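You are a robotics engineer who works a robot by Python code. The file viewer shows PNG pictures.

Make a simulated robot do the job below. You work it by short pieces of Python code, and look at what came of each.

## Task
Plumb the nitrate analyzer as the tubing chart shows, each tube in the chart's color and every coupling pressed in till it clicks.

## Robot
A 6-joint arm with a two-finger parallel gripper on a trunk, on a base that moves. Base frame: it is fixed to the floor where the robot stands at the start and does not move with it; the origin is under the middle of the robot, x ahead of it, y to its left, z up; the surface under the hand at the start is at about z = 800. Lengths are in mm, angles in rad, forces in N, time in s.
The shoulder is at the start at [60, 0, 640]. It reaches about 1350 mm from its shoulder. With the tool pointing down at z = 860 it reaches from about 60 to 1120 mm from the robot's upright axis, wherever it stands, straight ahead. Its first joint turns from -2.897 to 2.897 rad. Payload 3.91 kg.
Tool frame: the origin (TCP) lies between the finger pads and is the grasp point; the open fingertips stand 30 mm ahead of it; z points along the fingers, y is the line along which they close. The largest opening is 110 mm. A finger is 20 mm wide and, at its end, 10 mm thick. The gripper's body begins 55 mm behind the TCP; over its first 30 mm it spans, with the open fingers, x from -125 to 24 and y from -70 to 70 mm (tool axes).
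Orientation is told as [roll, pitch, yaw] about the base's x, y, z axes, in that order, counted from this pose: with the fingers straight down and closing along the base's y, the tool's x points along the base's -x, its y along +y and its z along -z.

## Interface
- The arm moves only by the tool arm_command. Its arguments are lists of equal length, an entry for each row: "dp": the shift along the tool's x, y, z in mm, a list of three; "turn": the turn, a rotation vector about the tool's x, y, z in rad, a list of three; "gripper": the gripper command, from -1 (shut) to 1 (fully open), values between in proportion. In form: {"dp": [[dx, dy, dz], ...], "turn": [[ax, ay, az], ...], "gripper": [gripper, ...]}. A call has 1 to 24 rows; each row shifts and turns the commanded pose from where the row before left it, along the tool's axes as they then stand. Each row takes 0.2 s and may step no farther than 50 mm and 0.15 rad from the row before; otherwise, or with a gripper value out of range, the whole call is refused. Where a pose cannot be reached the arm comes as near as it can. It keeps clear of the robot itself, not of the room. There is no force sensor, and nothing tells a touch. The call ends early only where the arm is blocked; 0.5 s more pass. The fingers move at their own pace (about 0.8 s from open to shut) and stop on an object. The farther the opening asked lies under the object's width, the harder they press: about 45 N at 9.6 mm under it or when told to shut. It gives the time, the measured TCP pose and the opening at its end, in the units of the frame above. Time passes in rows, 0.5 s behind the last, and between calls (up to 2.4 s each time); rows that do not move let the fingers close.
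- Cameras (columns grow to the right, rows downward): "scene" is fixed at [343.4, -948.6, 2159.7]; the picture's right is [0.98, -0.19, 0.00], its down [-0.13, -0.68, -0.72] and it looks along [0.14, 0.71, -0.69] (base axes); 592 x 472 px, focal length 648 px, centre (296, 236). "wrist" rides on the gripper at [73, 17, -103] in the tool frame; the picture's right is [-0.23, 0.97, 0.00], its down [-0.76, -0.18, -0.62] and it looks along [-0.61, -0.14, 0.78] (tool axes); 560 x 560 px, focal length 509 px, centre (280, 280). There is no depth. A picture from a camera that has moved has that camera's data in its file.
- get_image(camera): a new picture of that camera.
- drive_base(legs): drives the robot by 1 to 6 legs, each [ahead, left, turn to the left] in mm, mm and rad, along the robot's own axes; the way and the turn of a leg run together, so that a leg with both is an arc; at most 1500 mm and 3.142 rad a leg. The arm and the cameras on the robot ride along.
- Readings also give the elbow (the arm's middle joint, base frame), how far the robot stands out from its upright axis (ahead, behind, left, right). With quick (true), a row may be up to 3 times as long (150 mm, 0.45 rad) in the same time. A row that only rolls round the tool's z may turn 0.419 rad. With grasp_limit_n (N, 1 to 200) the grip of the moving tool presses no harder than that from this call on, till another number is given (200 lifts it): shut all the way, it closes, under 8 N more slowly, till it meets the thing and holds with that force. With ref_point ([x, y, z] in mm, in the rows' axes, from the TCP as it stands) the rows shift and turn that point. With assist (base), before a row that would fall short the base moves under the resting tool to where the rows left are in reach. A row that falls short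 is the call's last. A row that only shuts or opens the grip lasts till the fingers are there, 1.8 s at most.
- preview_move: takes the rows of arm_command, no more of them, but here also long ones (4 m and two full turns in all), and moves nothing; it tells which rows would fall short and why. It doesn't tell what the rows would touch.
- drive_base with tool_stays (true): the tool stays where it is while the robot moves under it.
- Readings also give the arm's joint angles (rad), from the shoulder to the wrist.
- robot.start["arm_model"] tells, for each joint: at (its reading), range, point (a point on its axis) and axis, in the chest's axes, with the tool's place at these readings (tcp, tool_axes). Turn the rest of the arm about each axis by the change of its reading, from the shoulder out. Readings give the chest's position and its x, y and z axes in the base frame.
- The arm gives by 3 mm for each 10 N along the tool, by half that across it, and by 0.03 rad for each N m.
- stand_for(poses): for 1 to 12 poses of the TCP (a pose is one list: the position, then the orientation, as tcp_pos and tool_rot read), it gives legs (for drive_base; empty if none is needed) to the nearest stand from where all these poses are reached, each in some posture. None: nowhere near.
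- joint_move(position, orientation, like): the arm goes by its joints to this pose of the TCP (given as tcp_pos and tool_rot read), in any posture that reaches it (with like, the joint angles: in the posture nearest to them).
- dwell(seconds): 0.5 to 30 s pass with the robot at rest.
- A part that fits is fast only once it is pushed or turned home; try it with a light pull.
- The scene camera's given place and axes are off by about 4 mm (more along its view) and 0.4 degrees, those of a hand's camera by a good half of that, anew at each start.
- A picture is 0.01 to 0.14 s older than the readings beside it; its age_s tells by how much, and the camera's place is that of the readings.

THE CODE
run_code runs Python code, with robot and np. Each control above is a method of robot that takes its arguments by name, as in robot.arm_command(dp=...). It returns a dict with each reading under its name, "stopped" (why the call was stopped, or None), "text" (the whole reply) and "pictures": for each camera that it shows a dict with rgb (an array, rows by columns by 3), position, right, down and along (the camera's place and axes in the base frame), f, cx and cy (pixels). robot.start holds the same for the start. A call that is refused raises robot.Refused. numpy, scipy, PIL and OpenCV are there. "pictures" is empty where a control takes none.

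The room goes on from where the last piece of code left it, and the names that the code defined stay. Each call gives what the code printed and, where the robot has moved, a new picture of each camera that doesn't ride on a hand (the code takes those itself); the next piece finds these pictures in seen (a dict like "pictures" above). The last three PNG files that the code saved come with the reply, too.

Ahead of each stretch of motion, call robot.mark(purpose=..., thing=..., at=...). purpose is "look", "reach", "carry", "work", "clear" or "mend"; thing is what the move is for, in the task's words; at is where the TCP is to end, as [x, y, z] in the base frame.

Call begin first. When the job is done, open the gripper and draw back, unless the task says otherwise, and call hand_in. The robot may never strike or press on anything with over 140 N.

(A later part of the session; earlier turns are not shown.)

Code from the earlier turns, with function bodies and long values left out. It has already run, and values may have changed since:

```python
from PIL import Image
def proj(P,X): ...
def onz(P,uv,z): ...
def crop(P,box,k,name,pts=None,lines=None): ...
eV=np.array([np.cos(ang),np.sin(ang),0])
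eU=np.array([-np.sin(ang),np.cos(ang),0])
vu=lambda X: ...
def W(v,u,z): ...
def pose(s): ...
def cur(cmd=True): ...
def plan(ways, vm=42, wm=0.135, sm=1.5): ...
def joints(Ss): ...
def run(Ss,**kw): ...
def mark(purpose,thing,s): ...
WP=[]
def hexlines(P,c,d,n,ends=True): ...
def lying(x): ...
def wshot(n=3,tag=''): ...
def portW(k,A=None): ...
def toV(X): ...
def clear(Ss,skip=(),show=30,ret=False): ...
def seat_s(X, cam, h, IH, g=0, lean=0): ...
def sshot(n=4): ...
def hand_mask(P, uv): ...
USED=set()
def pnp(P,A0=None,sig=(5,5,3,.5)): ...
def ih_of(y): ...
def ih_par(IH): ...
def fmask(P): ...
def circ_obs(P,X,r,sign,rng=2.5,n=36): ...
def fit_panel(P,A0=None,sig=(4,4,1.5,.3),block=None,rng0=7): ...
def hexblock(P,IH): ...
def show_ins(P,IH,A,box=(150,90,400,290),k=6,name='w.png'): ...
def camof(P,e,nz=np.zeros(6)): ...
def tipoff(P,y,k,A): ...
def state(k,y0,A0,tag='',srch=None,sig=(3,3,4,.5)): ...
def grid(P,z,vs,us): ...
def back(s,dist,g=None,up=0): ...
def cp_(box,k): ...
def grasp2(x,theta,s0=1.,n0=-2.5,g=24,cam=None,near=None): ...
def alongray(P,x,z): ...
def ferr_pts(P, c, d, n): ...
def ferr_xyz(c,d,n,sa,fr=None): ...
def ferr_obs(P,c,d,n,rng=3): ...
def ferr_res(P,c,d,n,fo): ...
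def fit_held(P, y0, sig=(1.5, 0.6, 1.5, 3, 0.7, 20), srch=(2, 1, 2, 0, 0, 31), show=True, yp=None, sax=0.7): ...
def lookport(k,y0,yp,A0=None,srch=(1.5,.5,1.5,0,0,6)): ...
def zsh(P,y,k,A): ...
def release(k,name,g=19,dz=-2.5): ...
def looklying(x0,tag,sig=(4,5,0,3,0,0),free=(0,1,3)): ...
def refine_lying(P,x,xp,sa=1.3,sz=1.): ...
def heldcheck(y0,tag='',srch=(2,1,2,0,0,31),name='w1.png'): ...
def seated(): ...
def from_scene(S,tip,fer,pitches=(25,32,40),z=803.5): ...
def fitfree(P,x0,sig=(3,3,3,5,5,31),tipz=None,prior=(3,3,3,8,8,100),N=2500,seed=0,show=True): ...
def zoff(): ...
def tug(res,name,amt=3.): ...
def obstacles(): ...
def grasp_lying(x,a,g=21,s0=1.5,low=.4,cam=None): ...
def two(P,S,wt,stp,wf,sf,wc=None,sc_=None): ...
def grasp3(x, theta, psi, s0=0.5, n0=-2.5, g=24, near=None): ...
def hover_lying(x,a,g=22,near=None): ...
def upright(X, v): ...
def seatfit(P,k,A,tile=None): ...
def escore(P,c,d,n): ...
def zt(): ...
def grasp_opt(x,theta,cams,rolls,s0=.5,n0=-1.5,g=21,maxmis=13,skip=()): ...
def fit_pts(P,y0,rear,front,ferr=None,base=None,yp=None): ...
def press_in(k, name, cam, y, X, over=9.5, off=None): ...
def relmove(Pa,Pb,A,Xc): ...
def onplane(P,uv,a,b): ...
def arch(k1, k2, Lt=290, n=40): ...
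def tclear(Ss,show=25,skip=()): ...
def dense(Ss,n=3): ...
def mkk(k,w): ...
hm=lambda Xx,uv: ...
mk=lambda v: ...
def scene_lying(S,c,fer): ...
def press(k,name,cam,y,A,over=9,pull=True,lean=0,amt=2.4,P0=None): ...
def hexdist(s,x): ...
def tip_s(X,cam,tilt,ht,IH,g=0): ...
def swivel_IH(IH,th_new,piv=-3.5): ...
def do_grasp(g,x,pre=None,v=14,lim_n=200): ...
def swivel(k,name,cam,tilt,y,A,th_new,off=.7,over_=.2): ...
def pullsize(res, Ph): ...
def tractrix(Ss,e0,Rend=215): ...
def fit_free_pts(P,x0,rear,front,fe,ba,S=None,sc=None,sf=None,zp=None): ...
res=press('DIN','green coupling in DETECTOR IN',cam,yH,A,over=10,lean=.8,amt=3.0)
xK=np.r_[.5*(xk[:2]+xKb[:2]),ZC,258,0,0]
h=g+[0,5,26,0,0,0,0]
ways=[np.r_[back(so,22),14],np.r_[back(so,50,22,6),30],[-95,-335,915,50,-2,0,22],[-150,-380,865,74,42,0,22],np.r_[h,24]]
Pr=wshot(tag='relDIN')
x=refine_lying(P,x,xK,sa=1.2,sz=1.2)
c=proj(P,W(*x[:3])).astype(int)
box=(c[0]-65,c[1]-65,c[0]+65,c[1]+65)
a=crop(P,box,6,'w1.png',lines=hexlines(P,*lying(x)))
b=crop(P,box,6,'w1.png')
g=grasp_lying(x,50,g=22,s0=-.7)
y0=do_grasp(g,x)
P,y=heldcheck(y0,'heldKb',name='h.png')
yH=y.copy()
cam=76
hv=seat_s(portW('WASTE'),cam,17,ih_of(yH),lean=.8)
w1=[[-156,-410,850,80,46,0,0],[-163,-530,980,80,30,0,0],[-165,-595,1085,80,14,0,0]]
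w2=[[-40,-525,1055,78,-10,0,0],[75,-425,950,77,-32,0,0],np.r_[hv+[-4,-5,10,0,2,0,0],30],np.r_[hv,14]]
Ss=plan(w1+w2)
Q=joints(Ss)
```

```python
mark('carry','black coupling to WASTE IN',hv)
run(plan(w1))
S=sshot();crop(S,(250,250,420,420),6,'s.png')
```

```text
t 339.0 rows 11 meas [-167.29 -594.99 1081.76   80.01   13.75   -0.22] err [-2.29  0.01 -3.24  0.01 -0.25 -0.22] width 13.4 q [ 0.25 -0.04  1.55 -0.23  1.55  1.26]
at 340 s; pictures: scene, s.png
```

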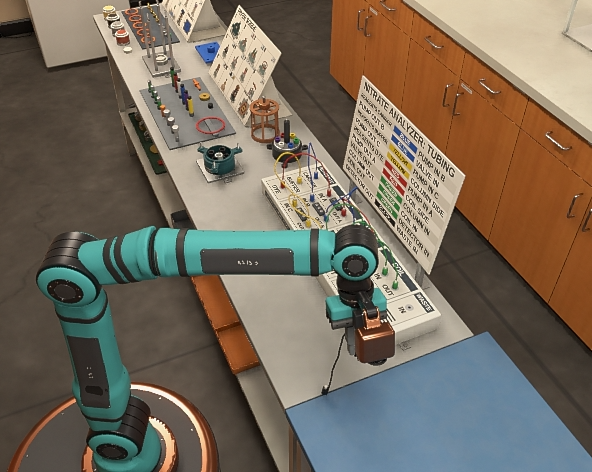

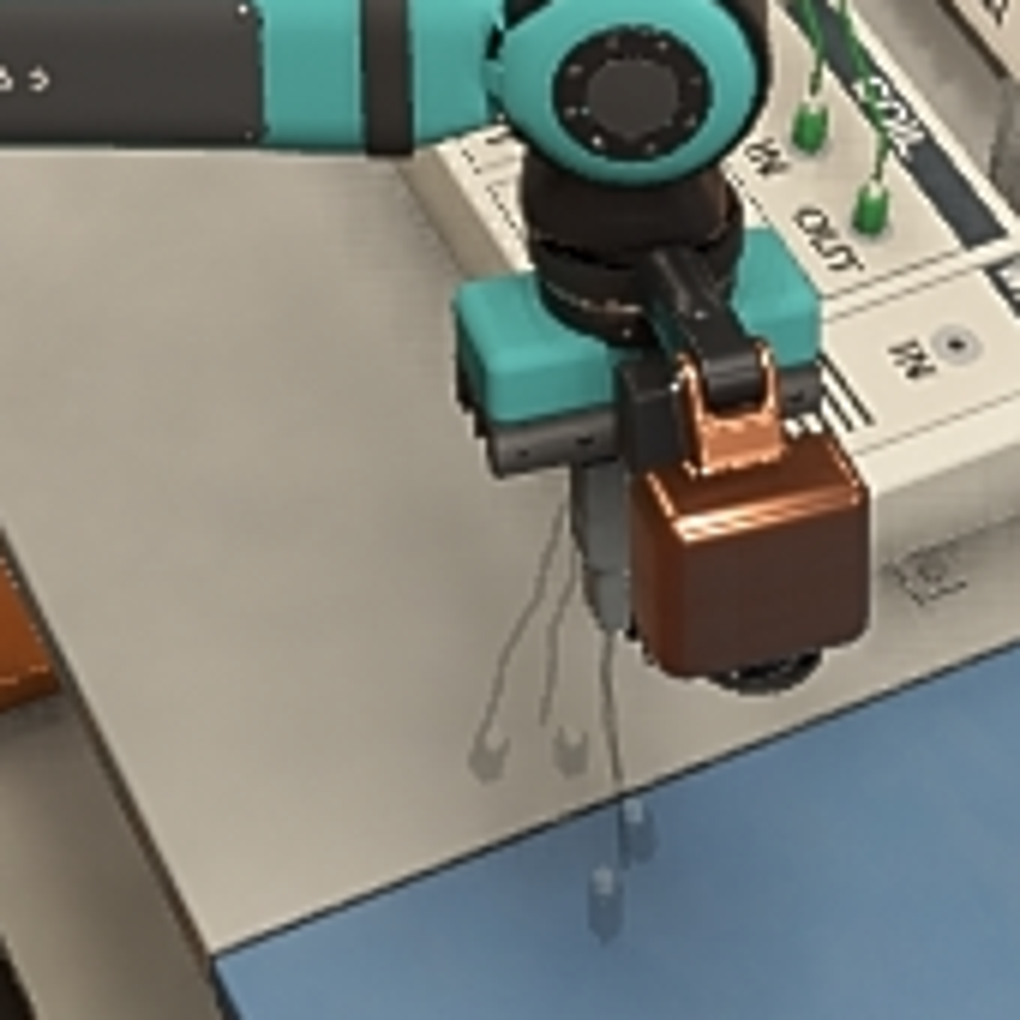

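```python
ims=[]
for i in range(10):
    r=robot.get_image(camera='scene');Pp=r['pictures']['scene'];ims.append(Pp['rgb'][330:420,310:380]);print(r.get('time'),end=' ')
im=np.vstack([np.hstack(ims[:5]),np.hstack(ims[5:])]);Image.fromarray(im).resize((im.shape[1]*4,im.shape[0]*4),Image.BICUBIC).save('s.png')
Pw=wshot(n=1,tag='hangK');Image.fromarray(Pw['rgb']).resize((840,840),Image.BICUBIC).save('w.png')
for z in (815,830,845,860): print(z,np.round(vu(onz(S,np.array([343.,386]),z))))
```

```text
None None None None None None None None None None 815 [-137. -508.]
830 [-143. -516.]
845 [-148. -525.]
860 [-153. -533.]
at 345 s; pictures: s.png, w.png
```

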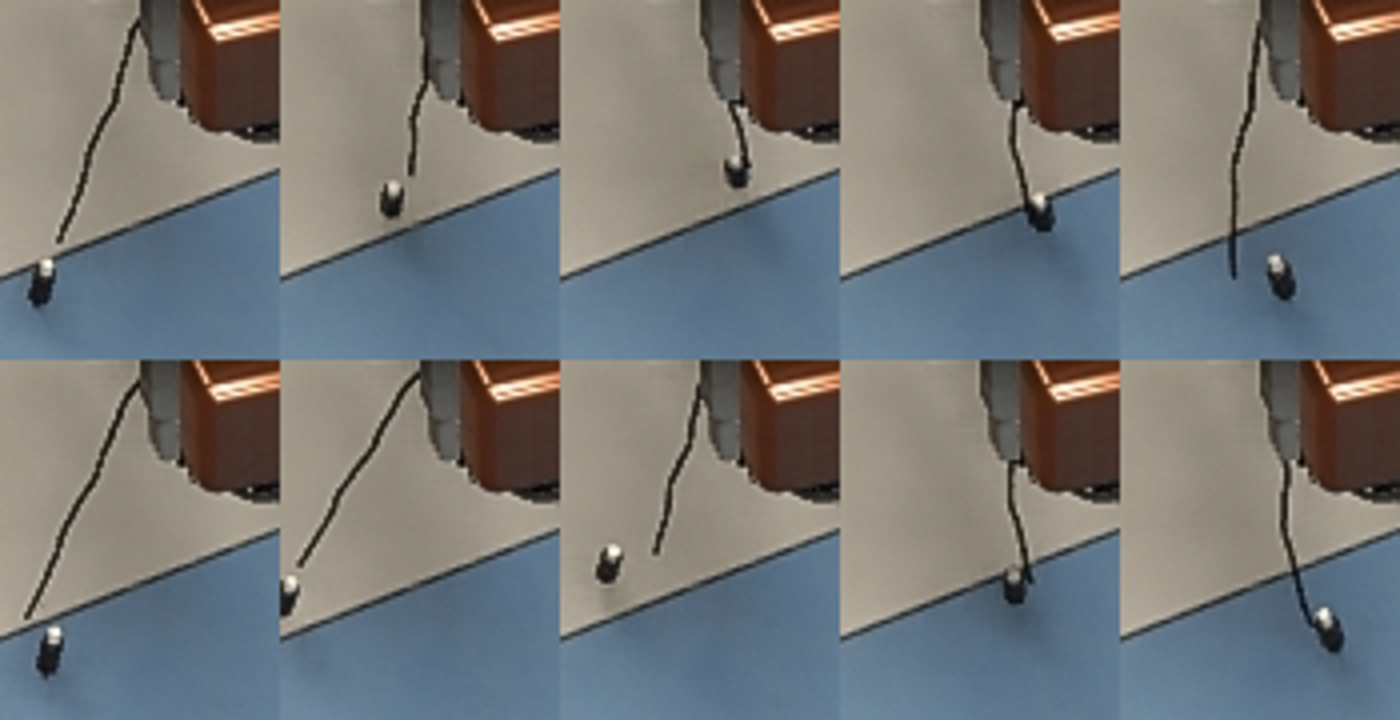

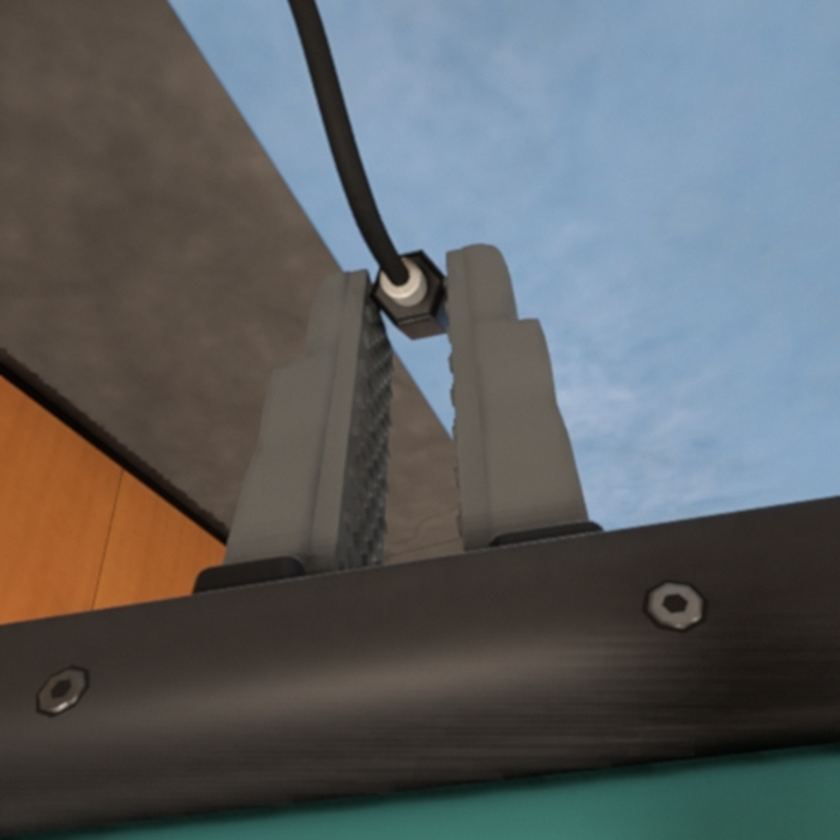

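```python
w2=[[-168,-578,1030,80,8,0,0,24],[-40,-515,1000,78,-12,0,0,36],[75,-425,940,77,-32,0,0,34],np.r_[hv+[-4,-5,10,0,2,0,0],24],np.r_[hv,14]]
Ss=plan(w2);clear(dense(Ss));tclear(dense(Ss),show=60)
mark('carry','black coupling to WASTE IN',hv)
run(Ss)
P,y,A=lookport('WASTE',yH,yH,srch=(.6,.3,.6,0,0,3))
S=sshot(2);crop(S,(290,290,430,420),7,'s.png')
```

```text
clear: [(21.6, 'fing', 'analyzer', 47)]
tubes: []
t 348.7 rows 16 meas [ 108.87 -390.28  888.14   75.91  -39.76   -0.18] err [-3.71 -0.31 -0.75 -0.09 -0.44 -0.18] width 13.4 q [0.11 0.34 1.52 0.7  1.4  1.31]
held [ 0.09 -0.83 30.31 40.45 -0.34 -1.09] rms 0.46 51 17
panel [  7.55  -0.86 860.97  -0.38] holes [] rings {'WASTE': (6, 11.0)}
tip, shoulder [-2.36  1.7   7.34] [-2.26  1.88 17.34]
at 349 s; pictures: scene, w.png, w1.png, s.png
```

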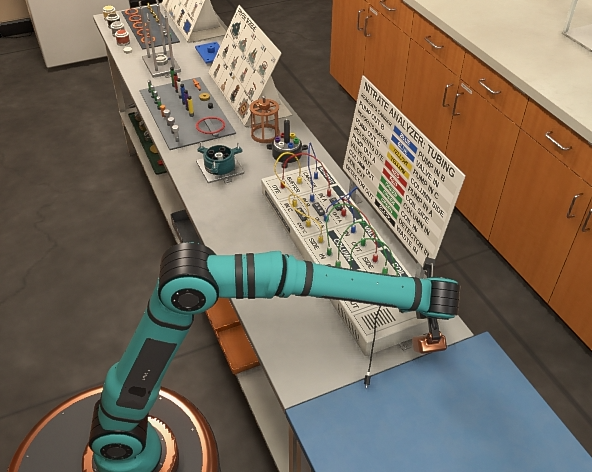

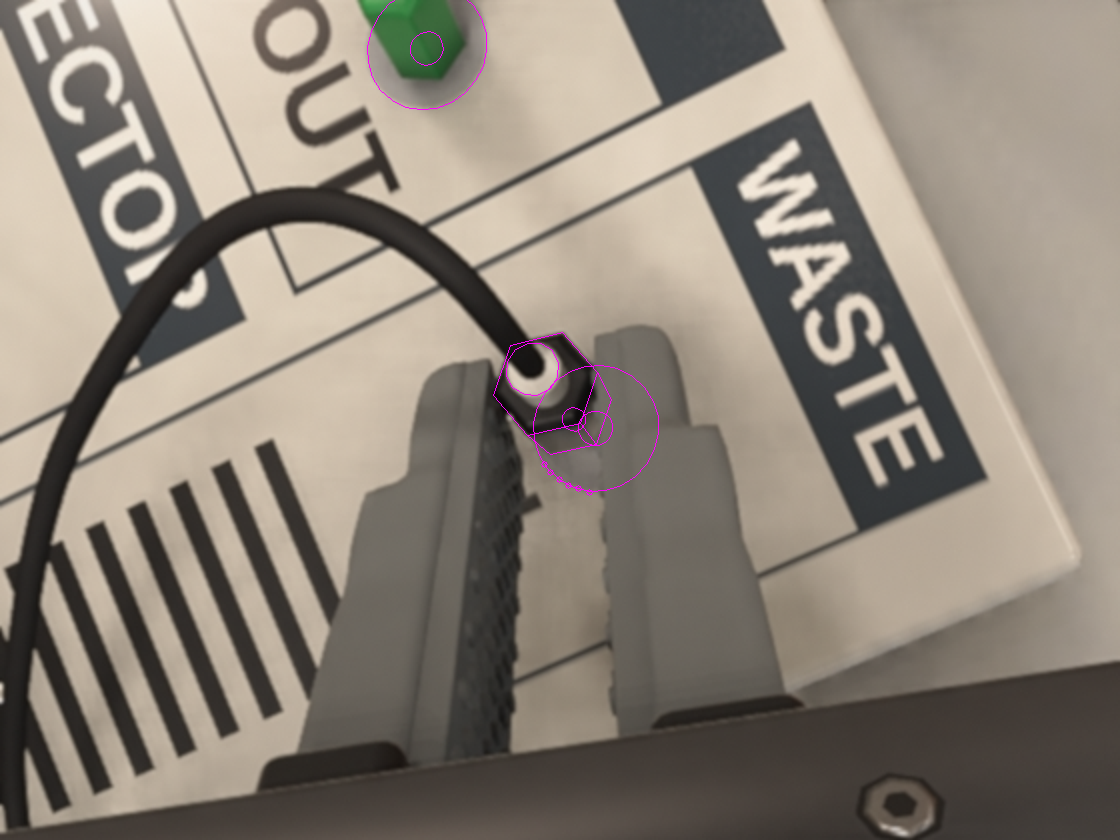

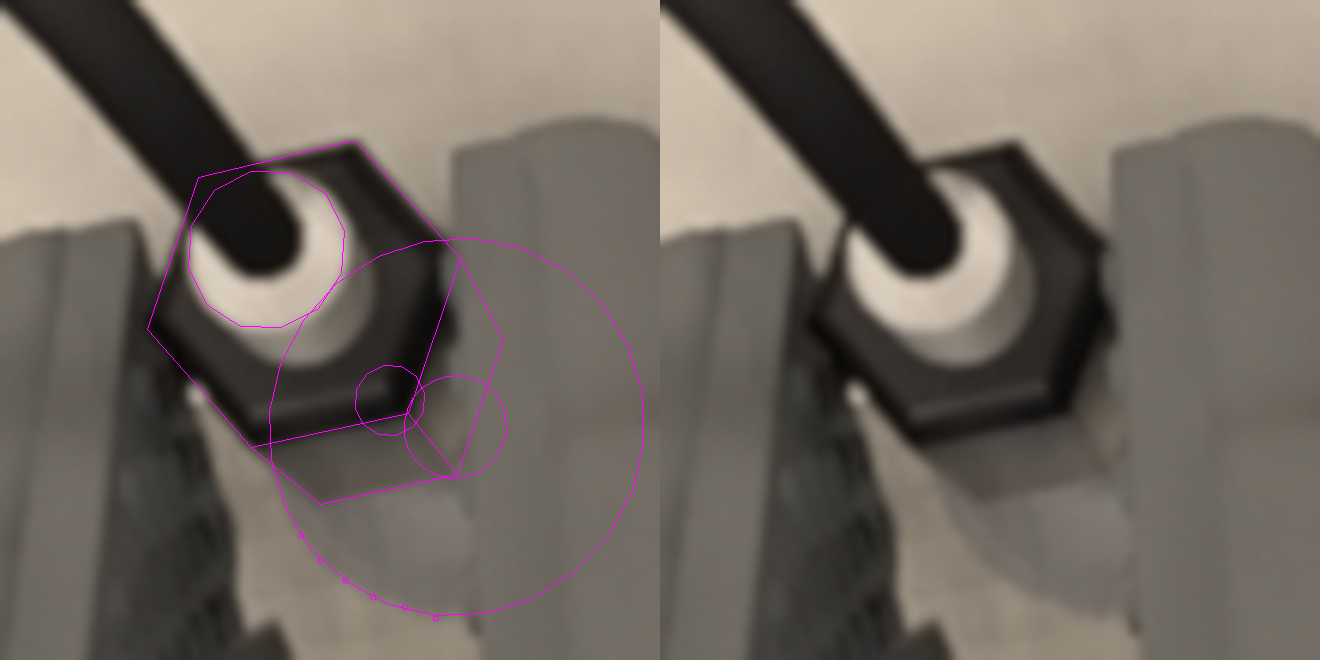

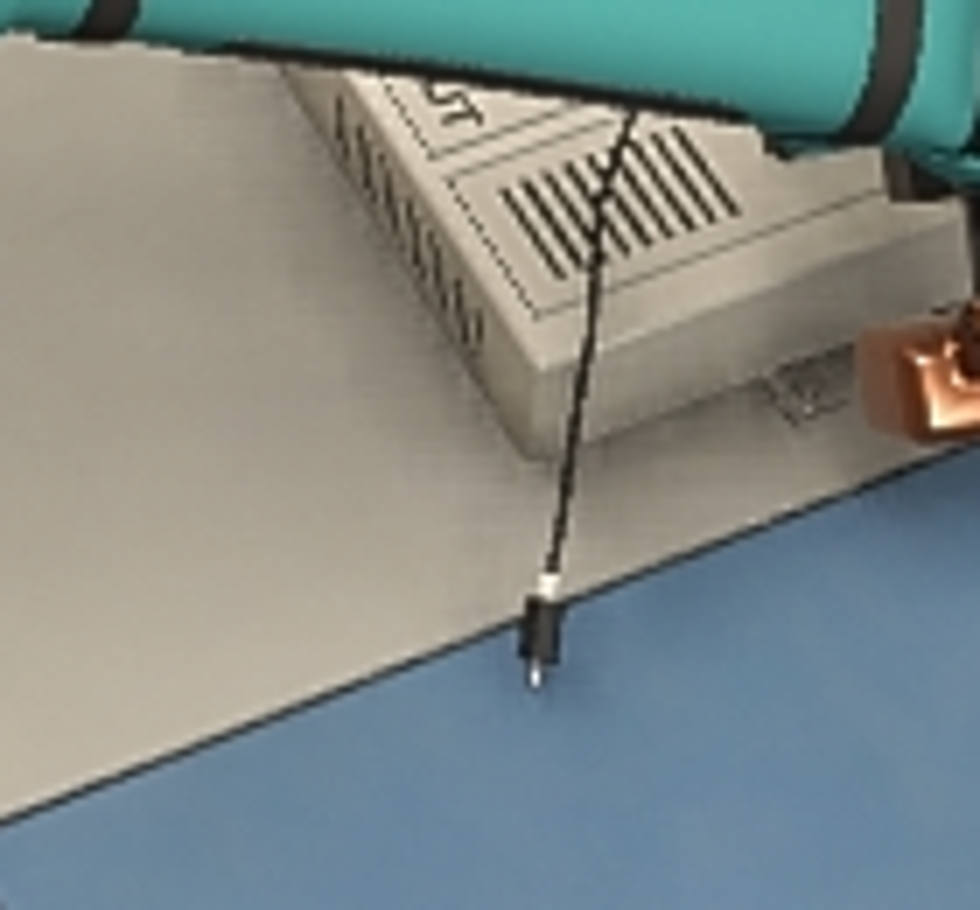

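```python
from scipy.ndimage import map_coordinates,gaussian_filter
def arcfit(P,Xc,angs,r0=11.03,z=None):
    im=P['rgb'].astype(float);G=gaussian_filter(im[...,0]*.6+im[...,1]*.4,.6);Xc=Xc.copy()
    if z is not None: Xc=onz(P,proj(P,Xc),z)
    pts=[];rr=np.arange(9.6,12.5,.05)
    for a in angs:
        d=np.cos(np.radians(a))*eV+np.sin(np.radians(a))*eU;uv=proj(P,Xc+rr[:,None]*d);v=map_coordinates(G,[uv[:,1],uv[:,0]],order=3);gd=gaussian_filter(np.gradient(v),2)
        i=np.argmax(gd);w=np.maximum(gd-.5*gd[i],0)*(abs(rr-rr[i])<.6);r=(w*rr).sum()/w.sum();pts.append((a,r,gd[i]))
    return np.array(pts),Xc
Xc=portW('WASTE',A)
pts,_=arcfit(P,Xc,np.arange(170,280,4));print(np.round(pts,2).T)
pk,_=arcfit(P,portW('KOUT',A),np.arange(0,360,15));print(np.round(pk,2).T)
c=proj(P,portW('KOUT',A)).astype(int);show_ins(P,ih_of(y),A,box=(c[0]-50,0,c[0]+50,70),k=8,name='w1.png')
```

```text
code196:8: RuntimeWarning: invalid value encountered in scalar divide
  i=np.argmax(gd);w=np.maximum(gd-.5*gd[i],0)*(abs(rr-rr[i])<.6);r=(w*rr).sum()/w.sum();pts.append((a,r,gd[i]))
[[170.   174.   178.   182.   186.   190.   194.   198.   202.   206.   210.   214.   218.   222.   226.   230.   234.   238.   242.   246.   250.
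  254.   258.   262.   266.   270.   274.   278.  ]
 [ 10.85  10.76  10.93  11.04  11.1   11.02  11.03  11.04  11.02  11.01  10.96  11.    11.04  10.89  10.73  10.89  11.08  11.09  11.19  11.12  12.16
   12.23    nan  11.99  12.45  11.8    9.88  12.01]
 [  2.05   1.32   1.38   1.33   1.18   1.25   1.07   0.95   1.12   1.03   1.43   1.48   1.41   1.24   1.14   1.27   1.25   1.31   1.44   1.27   1.93
    0.53  -0.     0.03   0.06   0.03   0.01   0.23]]
[[  0.    15.    30.    45.    60.    75.    90.   105.   120.   135.   150.   165.   180.   195.   210.   225.   240.   255.   270.   285.   300.
  315.   330.   345.  ]
 [ 11.29  11.34    nan    nan    nan    nan    nan  11.14  12.01  10.93  11.27  11.08  11.02  10.82  10.65  10.52  10.49  10.58  10.57  10.59  10.69
   10.79  10.98  11.14]
 [  2.15   1.66   0.     0.     0.     0.     0.     0.91   0.6    3.07   1.54   1.76   1.96   1.98   1.66   1.71   1.92   1.44   1.07   1.42   1.46
    1.62   1.85   1.9 ]]
at 349 s; pictures: w1.png
```

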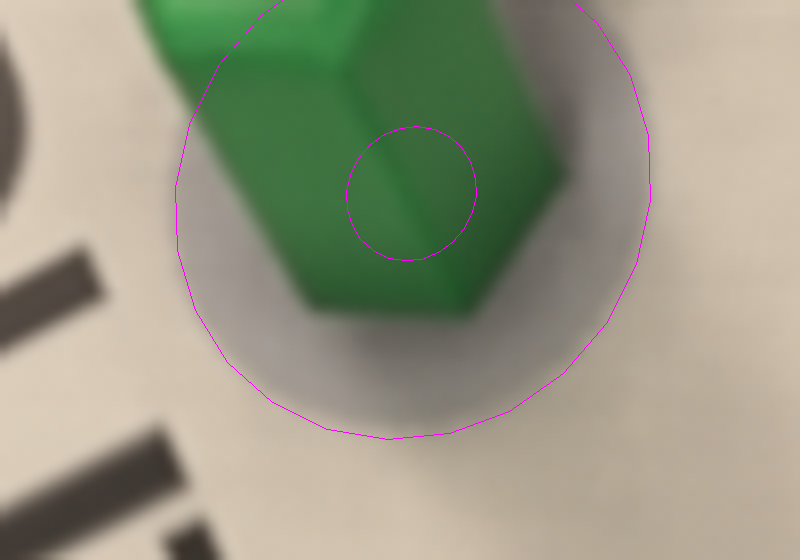

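```python
Phov=P;yH=y.copy()
res=press('WASTE','black coupling in WASTE IN',cam,yH,A,over=9.5,lean=.8,amt=3.2)
if 'P2' in res: print(pullsize(res,Phov))
print(np.round(cur(),2))
```

```text
t 350.3 rows 6 meas [ 113.08 -391.42  870.41   75.91  -40.57   -0.3 ] err [-1.74  0.47  7.36 -0.09 -0.92 -0.3 ] width 13.4 q [0.12 0.35 1.54 0.72 1.38 1.28]
held [ 0.3  -0.79 30.09 39.65 -0.17 -0.05] rms 0.33 47 17
panel [  7.55  -0.86 853.14  -0.38] holes [] rings {}
PRESSED give by reading 7.8, by picture 7.8; shoulder -1.7 by picture [  0.08   0.15 -10.36] [ 0.11  0.14 -0.36]
t 351.1 rows 3 meas [ 113.34 -391.33  870.4    75.88  -39.94    0.13] err [-1.48  0.57 -3.69 -0.12 -0.28  0.13] width 13.4 q [0.11 0.35 1.54 0.71 1.39 1.29]
PULLED: hand held down by 3.5, moved [ 0.07  0.04 -0.02 -0.5   0.71  0.04]
[ 0.09 -0.16 -2.99 -0.06  0.32  0.06]
[ 114.82 -391.9   874.09   76.    -39.65   -0.      0.  ]
at 351 s; pictures: scene, w.png
```

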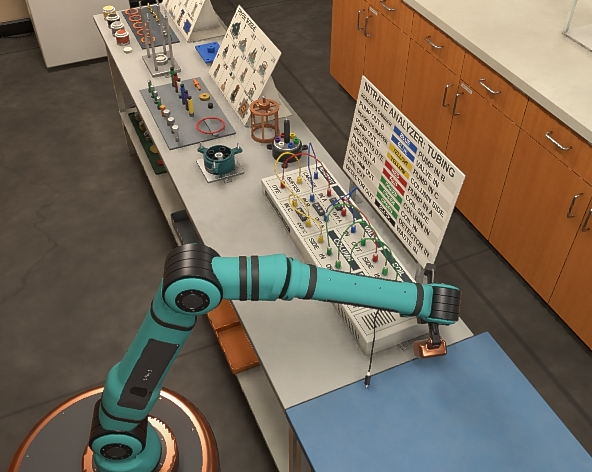

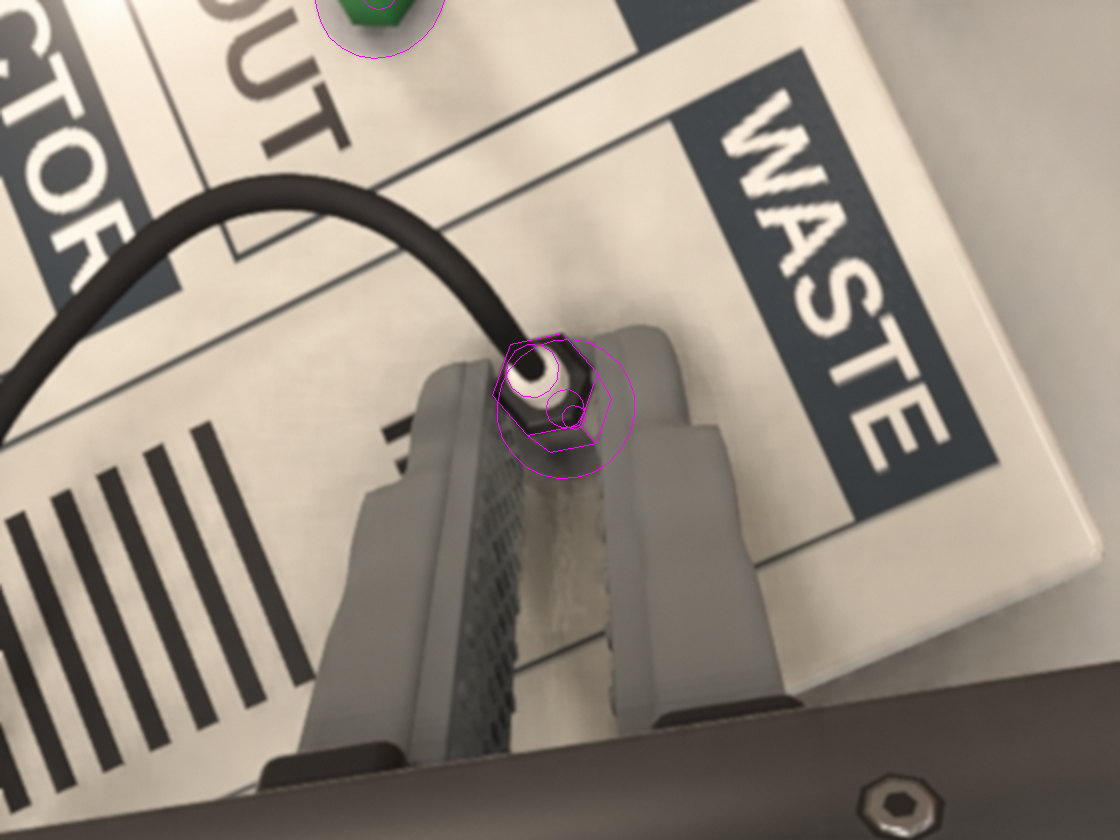

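```python
USED.add('WASTE');seated()
S=sshot(3);crop(S,(340,345,400,405),14,'s.png')
Pk=[p for p in WP if p.get('tag')=='hovKb'][-1];crop(Pk,(120,100,560,260),3,'w1.png')
```

```text
at 351 s; pictures: s.png, w1.png
```

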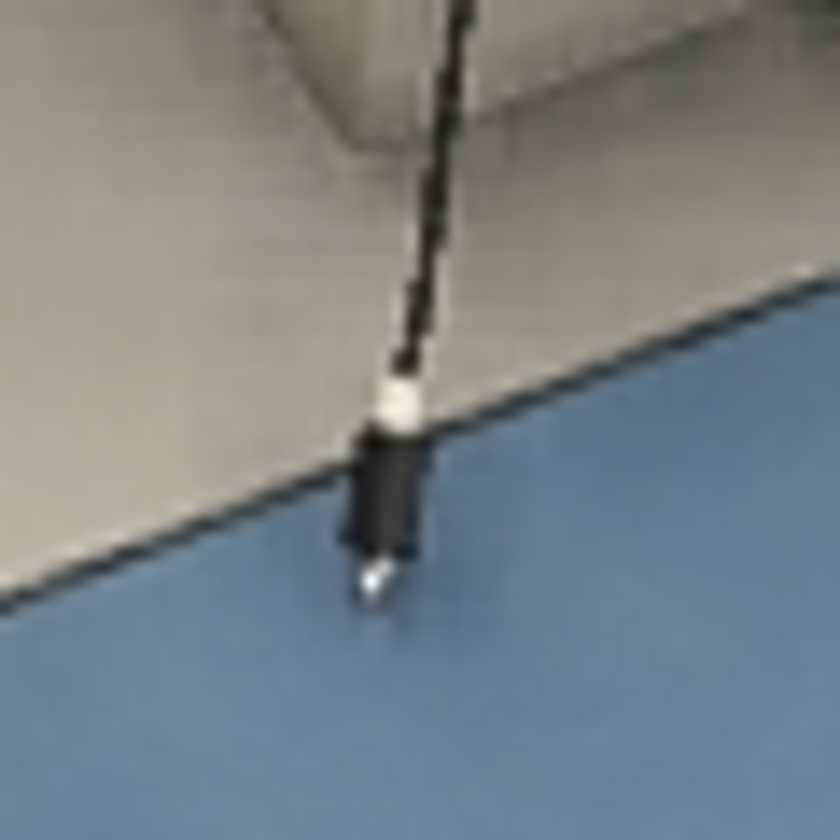

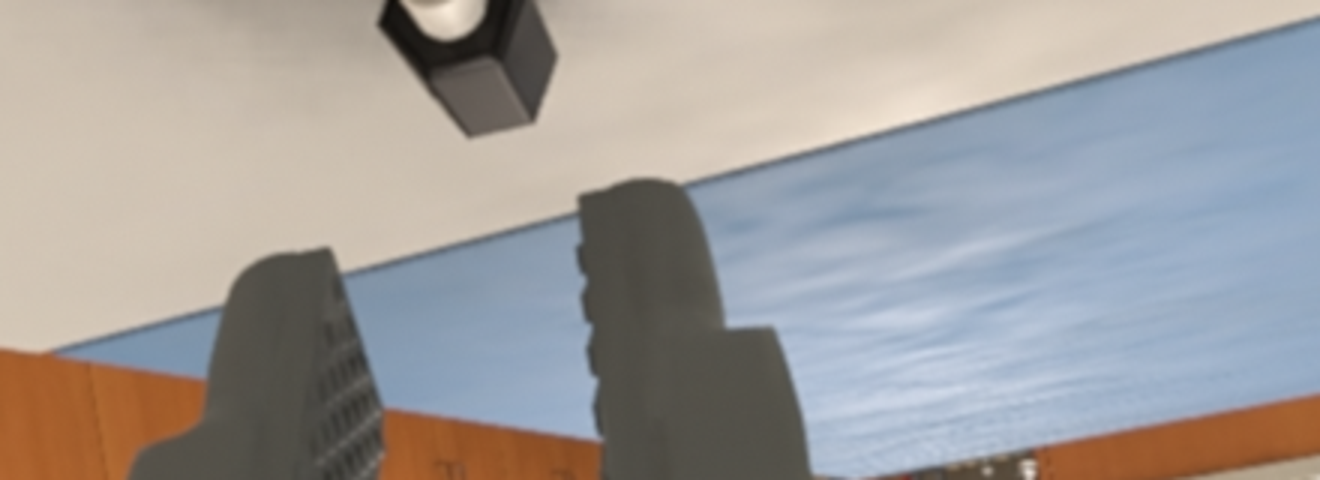

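```python
cp=cp_((340,345),14)
c_=from_scene(S,cp(369,598),cp(402,378),(20,28,36,44),z=803)
for x0 in c_:
    g=grasp2(x0,42,s0=-.5,n0=-2,g=22,near=50);print(np.round(g,1),clear(g[None],ret=True,show=50))
x0=c_[1].copy()
g=grasp2(x0,42,s0=-.5,n0=-2,g=22,near=50);h=back(g,34);print(g,h)
so=cur();so[2]-=3.6;so[6]=19
ways=[np.r_[back(so,22),14],np.r_[back(so,50,22,6),30],[45,-470,945,66,-12,0,22],[-40,-500,915,56,12,0,22],np.r_[back(g,65),36],np.r_[h,24]]
Ss=plan([np.r_[so,5]]+ways);clear(dense(Ss));tclear(dense(Ss),show=50);print(np.round(Ss,1));Q=joints(Ss);print(Q.min(0),Q.max(0))
```

```text
[ -73.28 -512.23  809.8   233.93   20.      0.  ] len 39.3
[ -74.03 -513.3   812.6   233.86   28.      0.  ] len 38.1
[ -74.99 -514.65  815.06  233.77   36.      0.  ] len 38.0
[ -76.01 -516.09  817.02  233.67   44.      0.  ] len 38.6
[ -72.6 -511.3  808.1   53.9   28.     0.    22. ] [(2.4, 'fing', 'table', 0), (17.6, 'palm', 'analyzer', 0), (18.1, 'cam', 'analyzer', 0), (31.6, 'fing', 'analyzer', 0)]
[ -73.2 -512.2  811.1   53.9   20.     0.    22. ] [(6.7, 'fing', 'table', 0), (32.6, 'palm', 'analyzer', 0), (39.0, 'cam', 'analyzer', 0), (44.4, 'fing', 'analyzer', 0)]
[ -74.1 -513.4  813.7   53.8   12.     0.    22. ] [(10.7, 'fing', 'table', 0), (47.6, 'palm', 'analyzer', 0)]
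[ -75.  -514.7  815.9   53.7    4.     0.    22. ] [(14.2, 'fing', 'table', 0)]
[ -73.22 -512.18  811.07   53.86   20.      0.     22.  ] [ -66.36 -502.79  843.02   53.86   20.      0.     22.  ]
clear: [(-4.9, 'fing', 'WASTE', 3), (5.4, 'fing', 'analyzer', 2)]
tubes: []
[[ 114.8 -392.   872.8   76.   -39.7   -0.     7.3]
 [ 113.8 -395.8  875.5   76.   -39.7   -0.    18.2]
 [ 111.6 -404.8  887.2   76.   -39.7   -0.    19.3]
 [ 107.3 -418.3  906.8   75.8  -39.1   -0.    21. ]
 [  95.4 -431.7  920.6   74.1  -34.4   -0.    22. ]
 [  79.3 -444.   928.4   71.5  -27.3   -0.    22. ]
 [  63.1 -456.2  936.2   68.9  -20.1   -0.    22. ]
 [  46.8 -467.5  941.8   66.4  -13.3   -0.    22. ]
 [  24.4 -477.3  937.7   63.6   -6.2   -0.    22. ]
 [  -0.6 -486.1  928.9   60.6    0.9   -0.    22. ]
 [ -25.5 -494.8  919.8   57.7    7.9   -0.    22. ]
 [ -46.  -497.7  900.7   55.4   14.5   -0.    22. ]
 [ -58.9 -496.4  871.9   54.1   19.1   -0.    22. ]
 [ -64.8 -500.7  850.1   53.9   20.    -0.    22. ]
 [ -66.4 -502.8  843.    53.9   20.     0.    22. ]]
[ 0.01  0.14  1.47 -0.33  1.35  1.3 ] [0.15 0.36 1.79 0.7  1.45 2.05]
at 351 s; pictures: none, as the robot has not moved
```

```python
so=release('WASTE','black coupling in WASTE IN',g=19,dz=-3.6)
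Pr=wshot(tag='relWASTE')
mark('reach','free black coupling',h)
run(plan(ways))
P=wshot(tag='hovKa');Image.fromarray(P['rgb']).resize((1120,1120),Image.BICUBIC).save('w.png')
x=fitfree(P,x0,sig=(3,3,2,5,7,31),tipz=zt())
a_=crop(Pr,(150,80,410,300),3,'r.png')
```

```text
t 352.1 rows 2 meas [ 113.05 -391.68  870.1    75.79  -39.94   -0.04] err [-1.77  0.22 -0.39 -0.21 -0.28 -0.04] width 19.5 q [0.11 0.35 1.54 0.71 1.38 1.29]
t 355.5 rows 15 meas [ -69.59 -503.6   841.     53.87   19.94   -0.11] err [-3.23 -0.81 -2.02  0.01 -0.06 -0.11] width 21.5 q [ 0.02  0.14  1.79 -0.33  1.35  2.06]
free [ -72.84 -514.7   813.36  233.61   30.81  -29.16] rms 0.44 58 18 score 6.06
at 356 s; pictures: scene, w.png, w1.png, r.png
```

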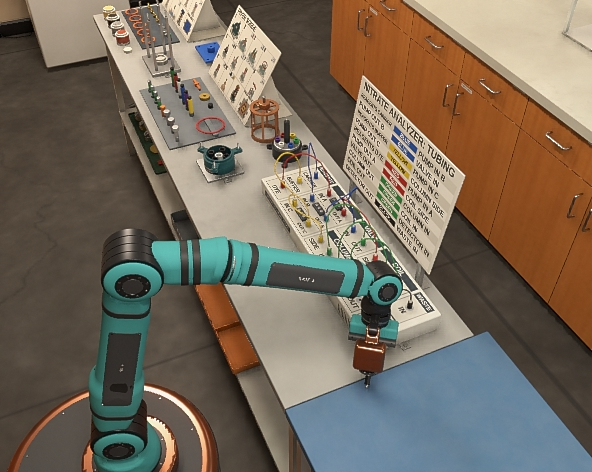

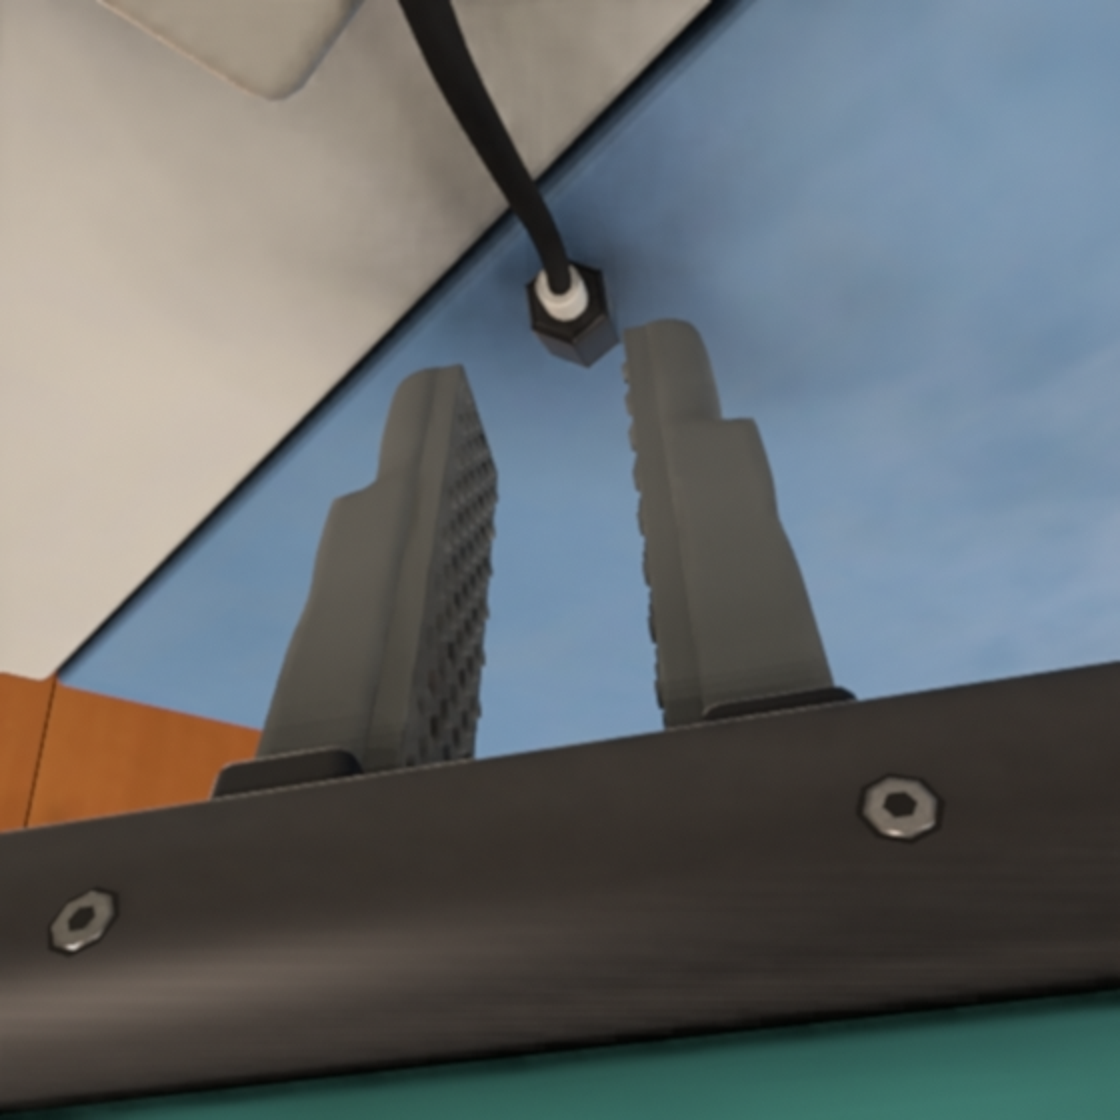

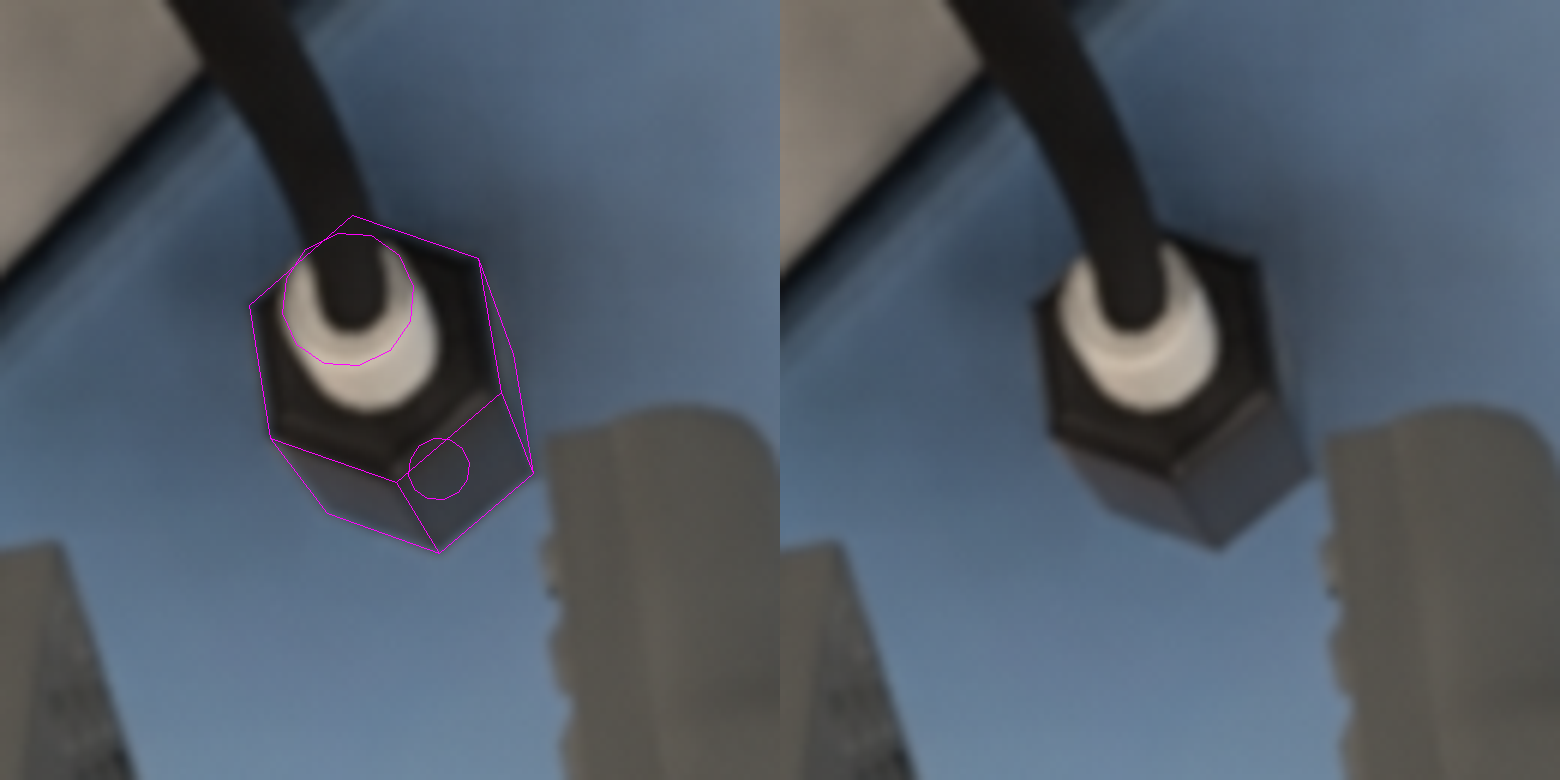

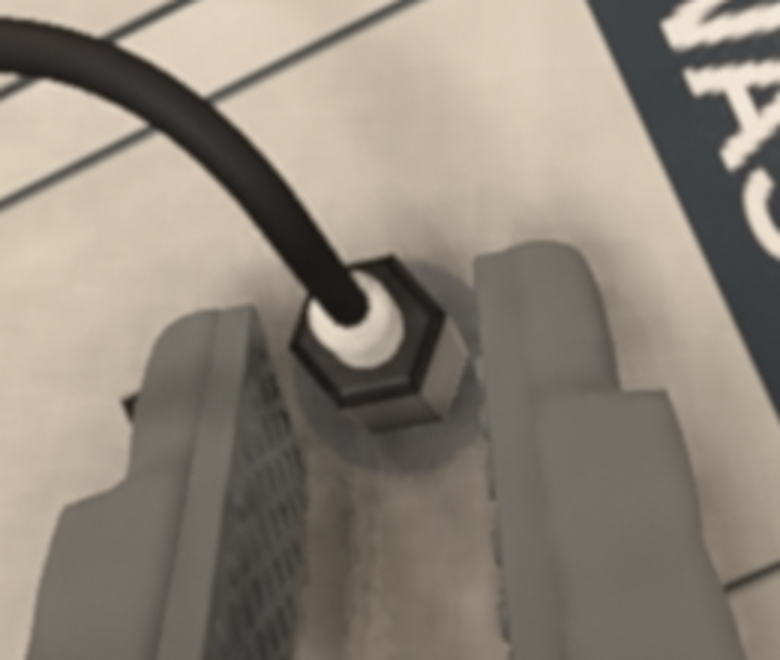

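```python
g=grasp2(x,40,s0=-1.0,n0=-2,g=21,near=50);print(g);clear(g[None])
mark('reach','free black coupling',g)
y0=do_grasp(g,x)
P,y=heldcheck(y0,'heldKa',srch=(2,1,2,0,0,4),name='h.png')
yH=y.copy()
for cam in (15,22,30,38):
    s_=seat_s(portW('DOUT'),cam,0,ih_of(yH),lean=.8);print(cam,np.round(s_,1));clear(s_[None]);tclear(s_[None],show=50);print(np.round(joints([s_]),2))
```

```text
[ -71.73 -513.18  812.16   53.61   19.19    0.     21.  ]
clear: [(7.9, 'fing', 'table', 0)]
t 357.4 rows 6 meas [ -74.65 -513.18  811.4    53.75   18.79   -0.11] err [-2.92 -0.   -0.76  0.13 -0.4  -0.11] width 11.7 q [ 0.04  0.15  1.84 -0.32  1.28  2.05]
expected [ -2.17   0.    29.48  40.     0.   -29.16]
held [ -2.6   -0.84  29.28  40.44   0.21 -28.06] rms 0.37 35 17
15 [  10.  -313.9  872.5   15.   -39.6    0.     0. ]
clear: [(5.1, 'fing', 'analyzer', 0)]
tubes: [(42.2, 'fing', 'KOUT', 0)]
[[-0.08 -0.06  2.05  0.49  0.56  2.39]]
22 [  10.  -313.6  872.5   22.   -39.6    0.     0. ]
clear: [(5.1, 'fing', 'analyzer', 0)]
tubes: [(43.7, 'fing', 'KOUT', 0)]
[[-0.05 -0.04  2.03  0.61  0.63  2.18]]
30 [   9.9 -313.2  872.5   30.   -39.6    0.     0. ]
clear: [(5.1, 'fing', 'analyzer', 0)]
tubes: [(43.3, 'fing', 'KOUT', 0)]
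[[-0.02 -0.02  2.01  0.69  0.72  1.99]]
38 [   9.8 -312.8  872.5   38.   -39.6    0.     0. ]
clear: [(5.1, 'fing', 'analyzer', 0), (29.1, 'copper', 'analyzer', 0)]
tubes: [(43.4, 'fing', 'KOUT', 0)]
[[0.   0.   1.98 0.74 0.83 1.83]]
at 357 s; pictures: scene, h.png
```

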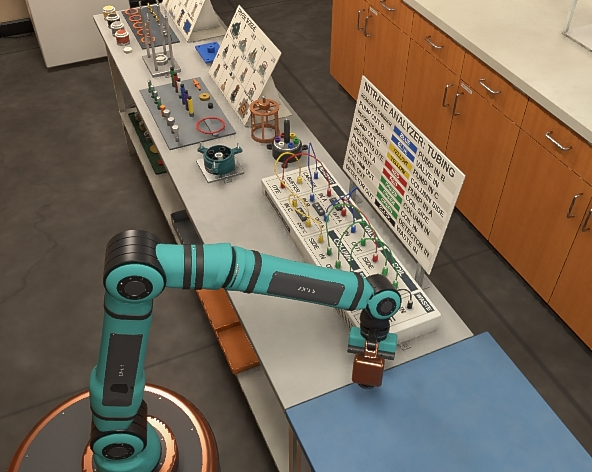

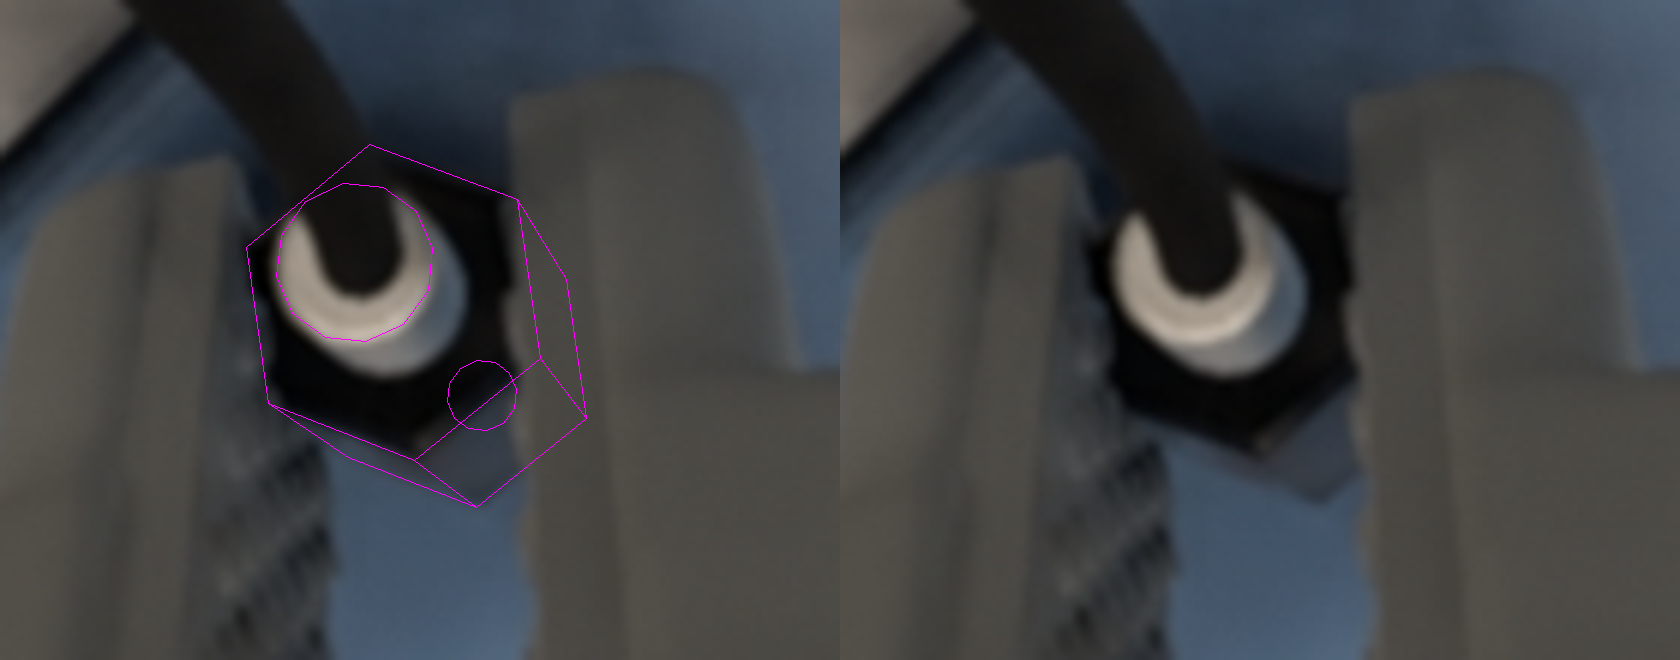

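```python
cam=20
hv=seat_s(portW('DOUT'),cam,17,ih_of(yH),lean=.8)
ways=[[-72,-503,858,50,12,0,0],[-45,-410,912,34,-18,0,0],np.r_[hv+[-4,-10,9,1,3,0,0],30],np.r_[hv,14]]
Ss=plan(ways);cl=clear(dense(Ss),ret=True);print(cl);tclear(dense(Ss),show=50);Q=joints(Ss);print(Q.min(0),Q.max(0))
tips=np.array([toV((pose(s)[0]+pose(s)[1]@(ih_of(yH)[0]+ih_of(yH)[1]*20.4))[None])[0] for s in Ss]);print(np.round(tips))
if cl[0][0]>5:
    mark('carry','black coupling to DETECTOR OUT',hv)
    run(Ss)
    P,y,A=lookport('DOUT',yH,yH,srch=(.6,.3,.6,0,0,3))
```

```text
[(11.8, 'fing', 'table', 0), (22.1, 'fing', 'analyzer', 35)]
tubes: [(42.1, 'fing', 'KOUT', 35)]
[-0.06 -0.06  1.78 -0.29  0.63  2.04] [0.08 0.15 2.01 0.56 1.32 2.29]
[[ -84. -526.  814.]
 [ -83. -515.  841.]
 [ -79. -495.  856.]
 [ -72. -474.  866.]
 [ -66. -452.  876.]
 [ -59. -430.  886.]
 [ -47. -405.  890.]
 [ -32. -378.  886.]
 [ -16. -352.  882.]
 [  -1. -329.  877.]
 [   6. -317.  870.]
 [   7. -314.  868.]]
t 360.2 rows 12 meas [   7.51 -314.    889.1    20.02  -39.94    0.13] err [-2.5  -0.31 -0.4   0.02 -0.29  0.13] width 11.7 q [-0.06 -0.06  2.02  0.56  0.63  2.26]
held [ -2.4   -0.84  29.14  40.86  -0.18 -30.01] rms 0.31 32 17
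panel [  6.79   0.88 861.    -0.39] holes [] rings {'DOUT': (5, 11.01)}
tip, shoulder [-1.63  0.33  7.23] [-1.42  0.38 17.23]
at 360 s; pictures: scene, w.png, w1.png
```

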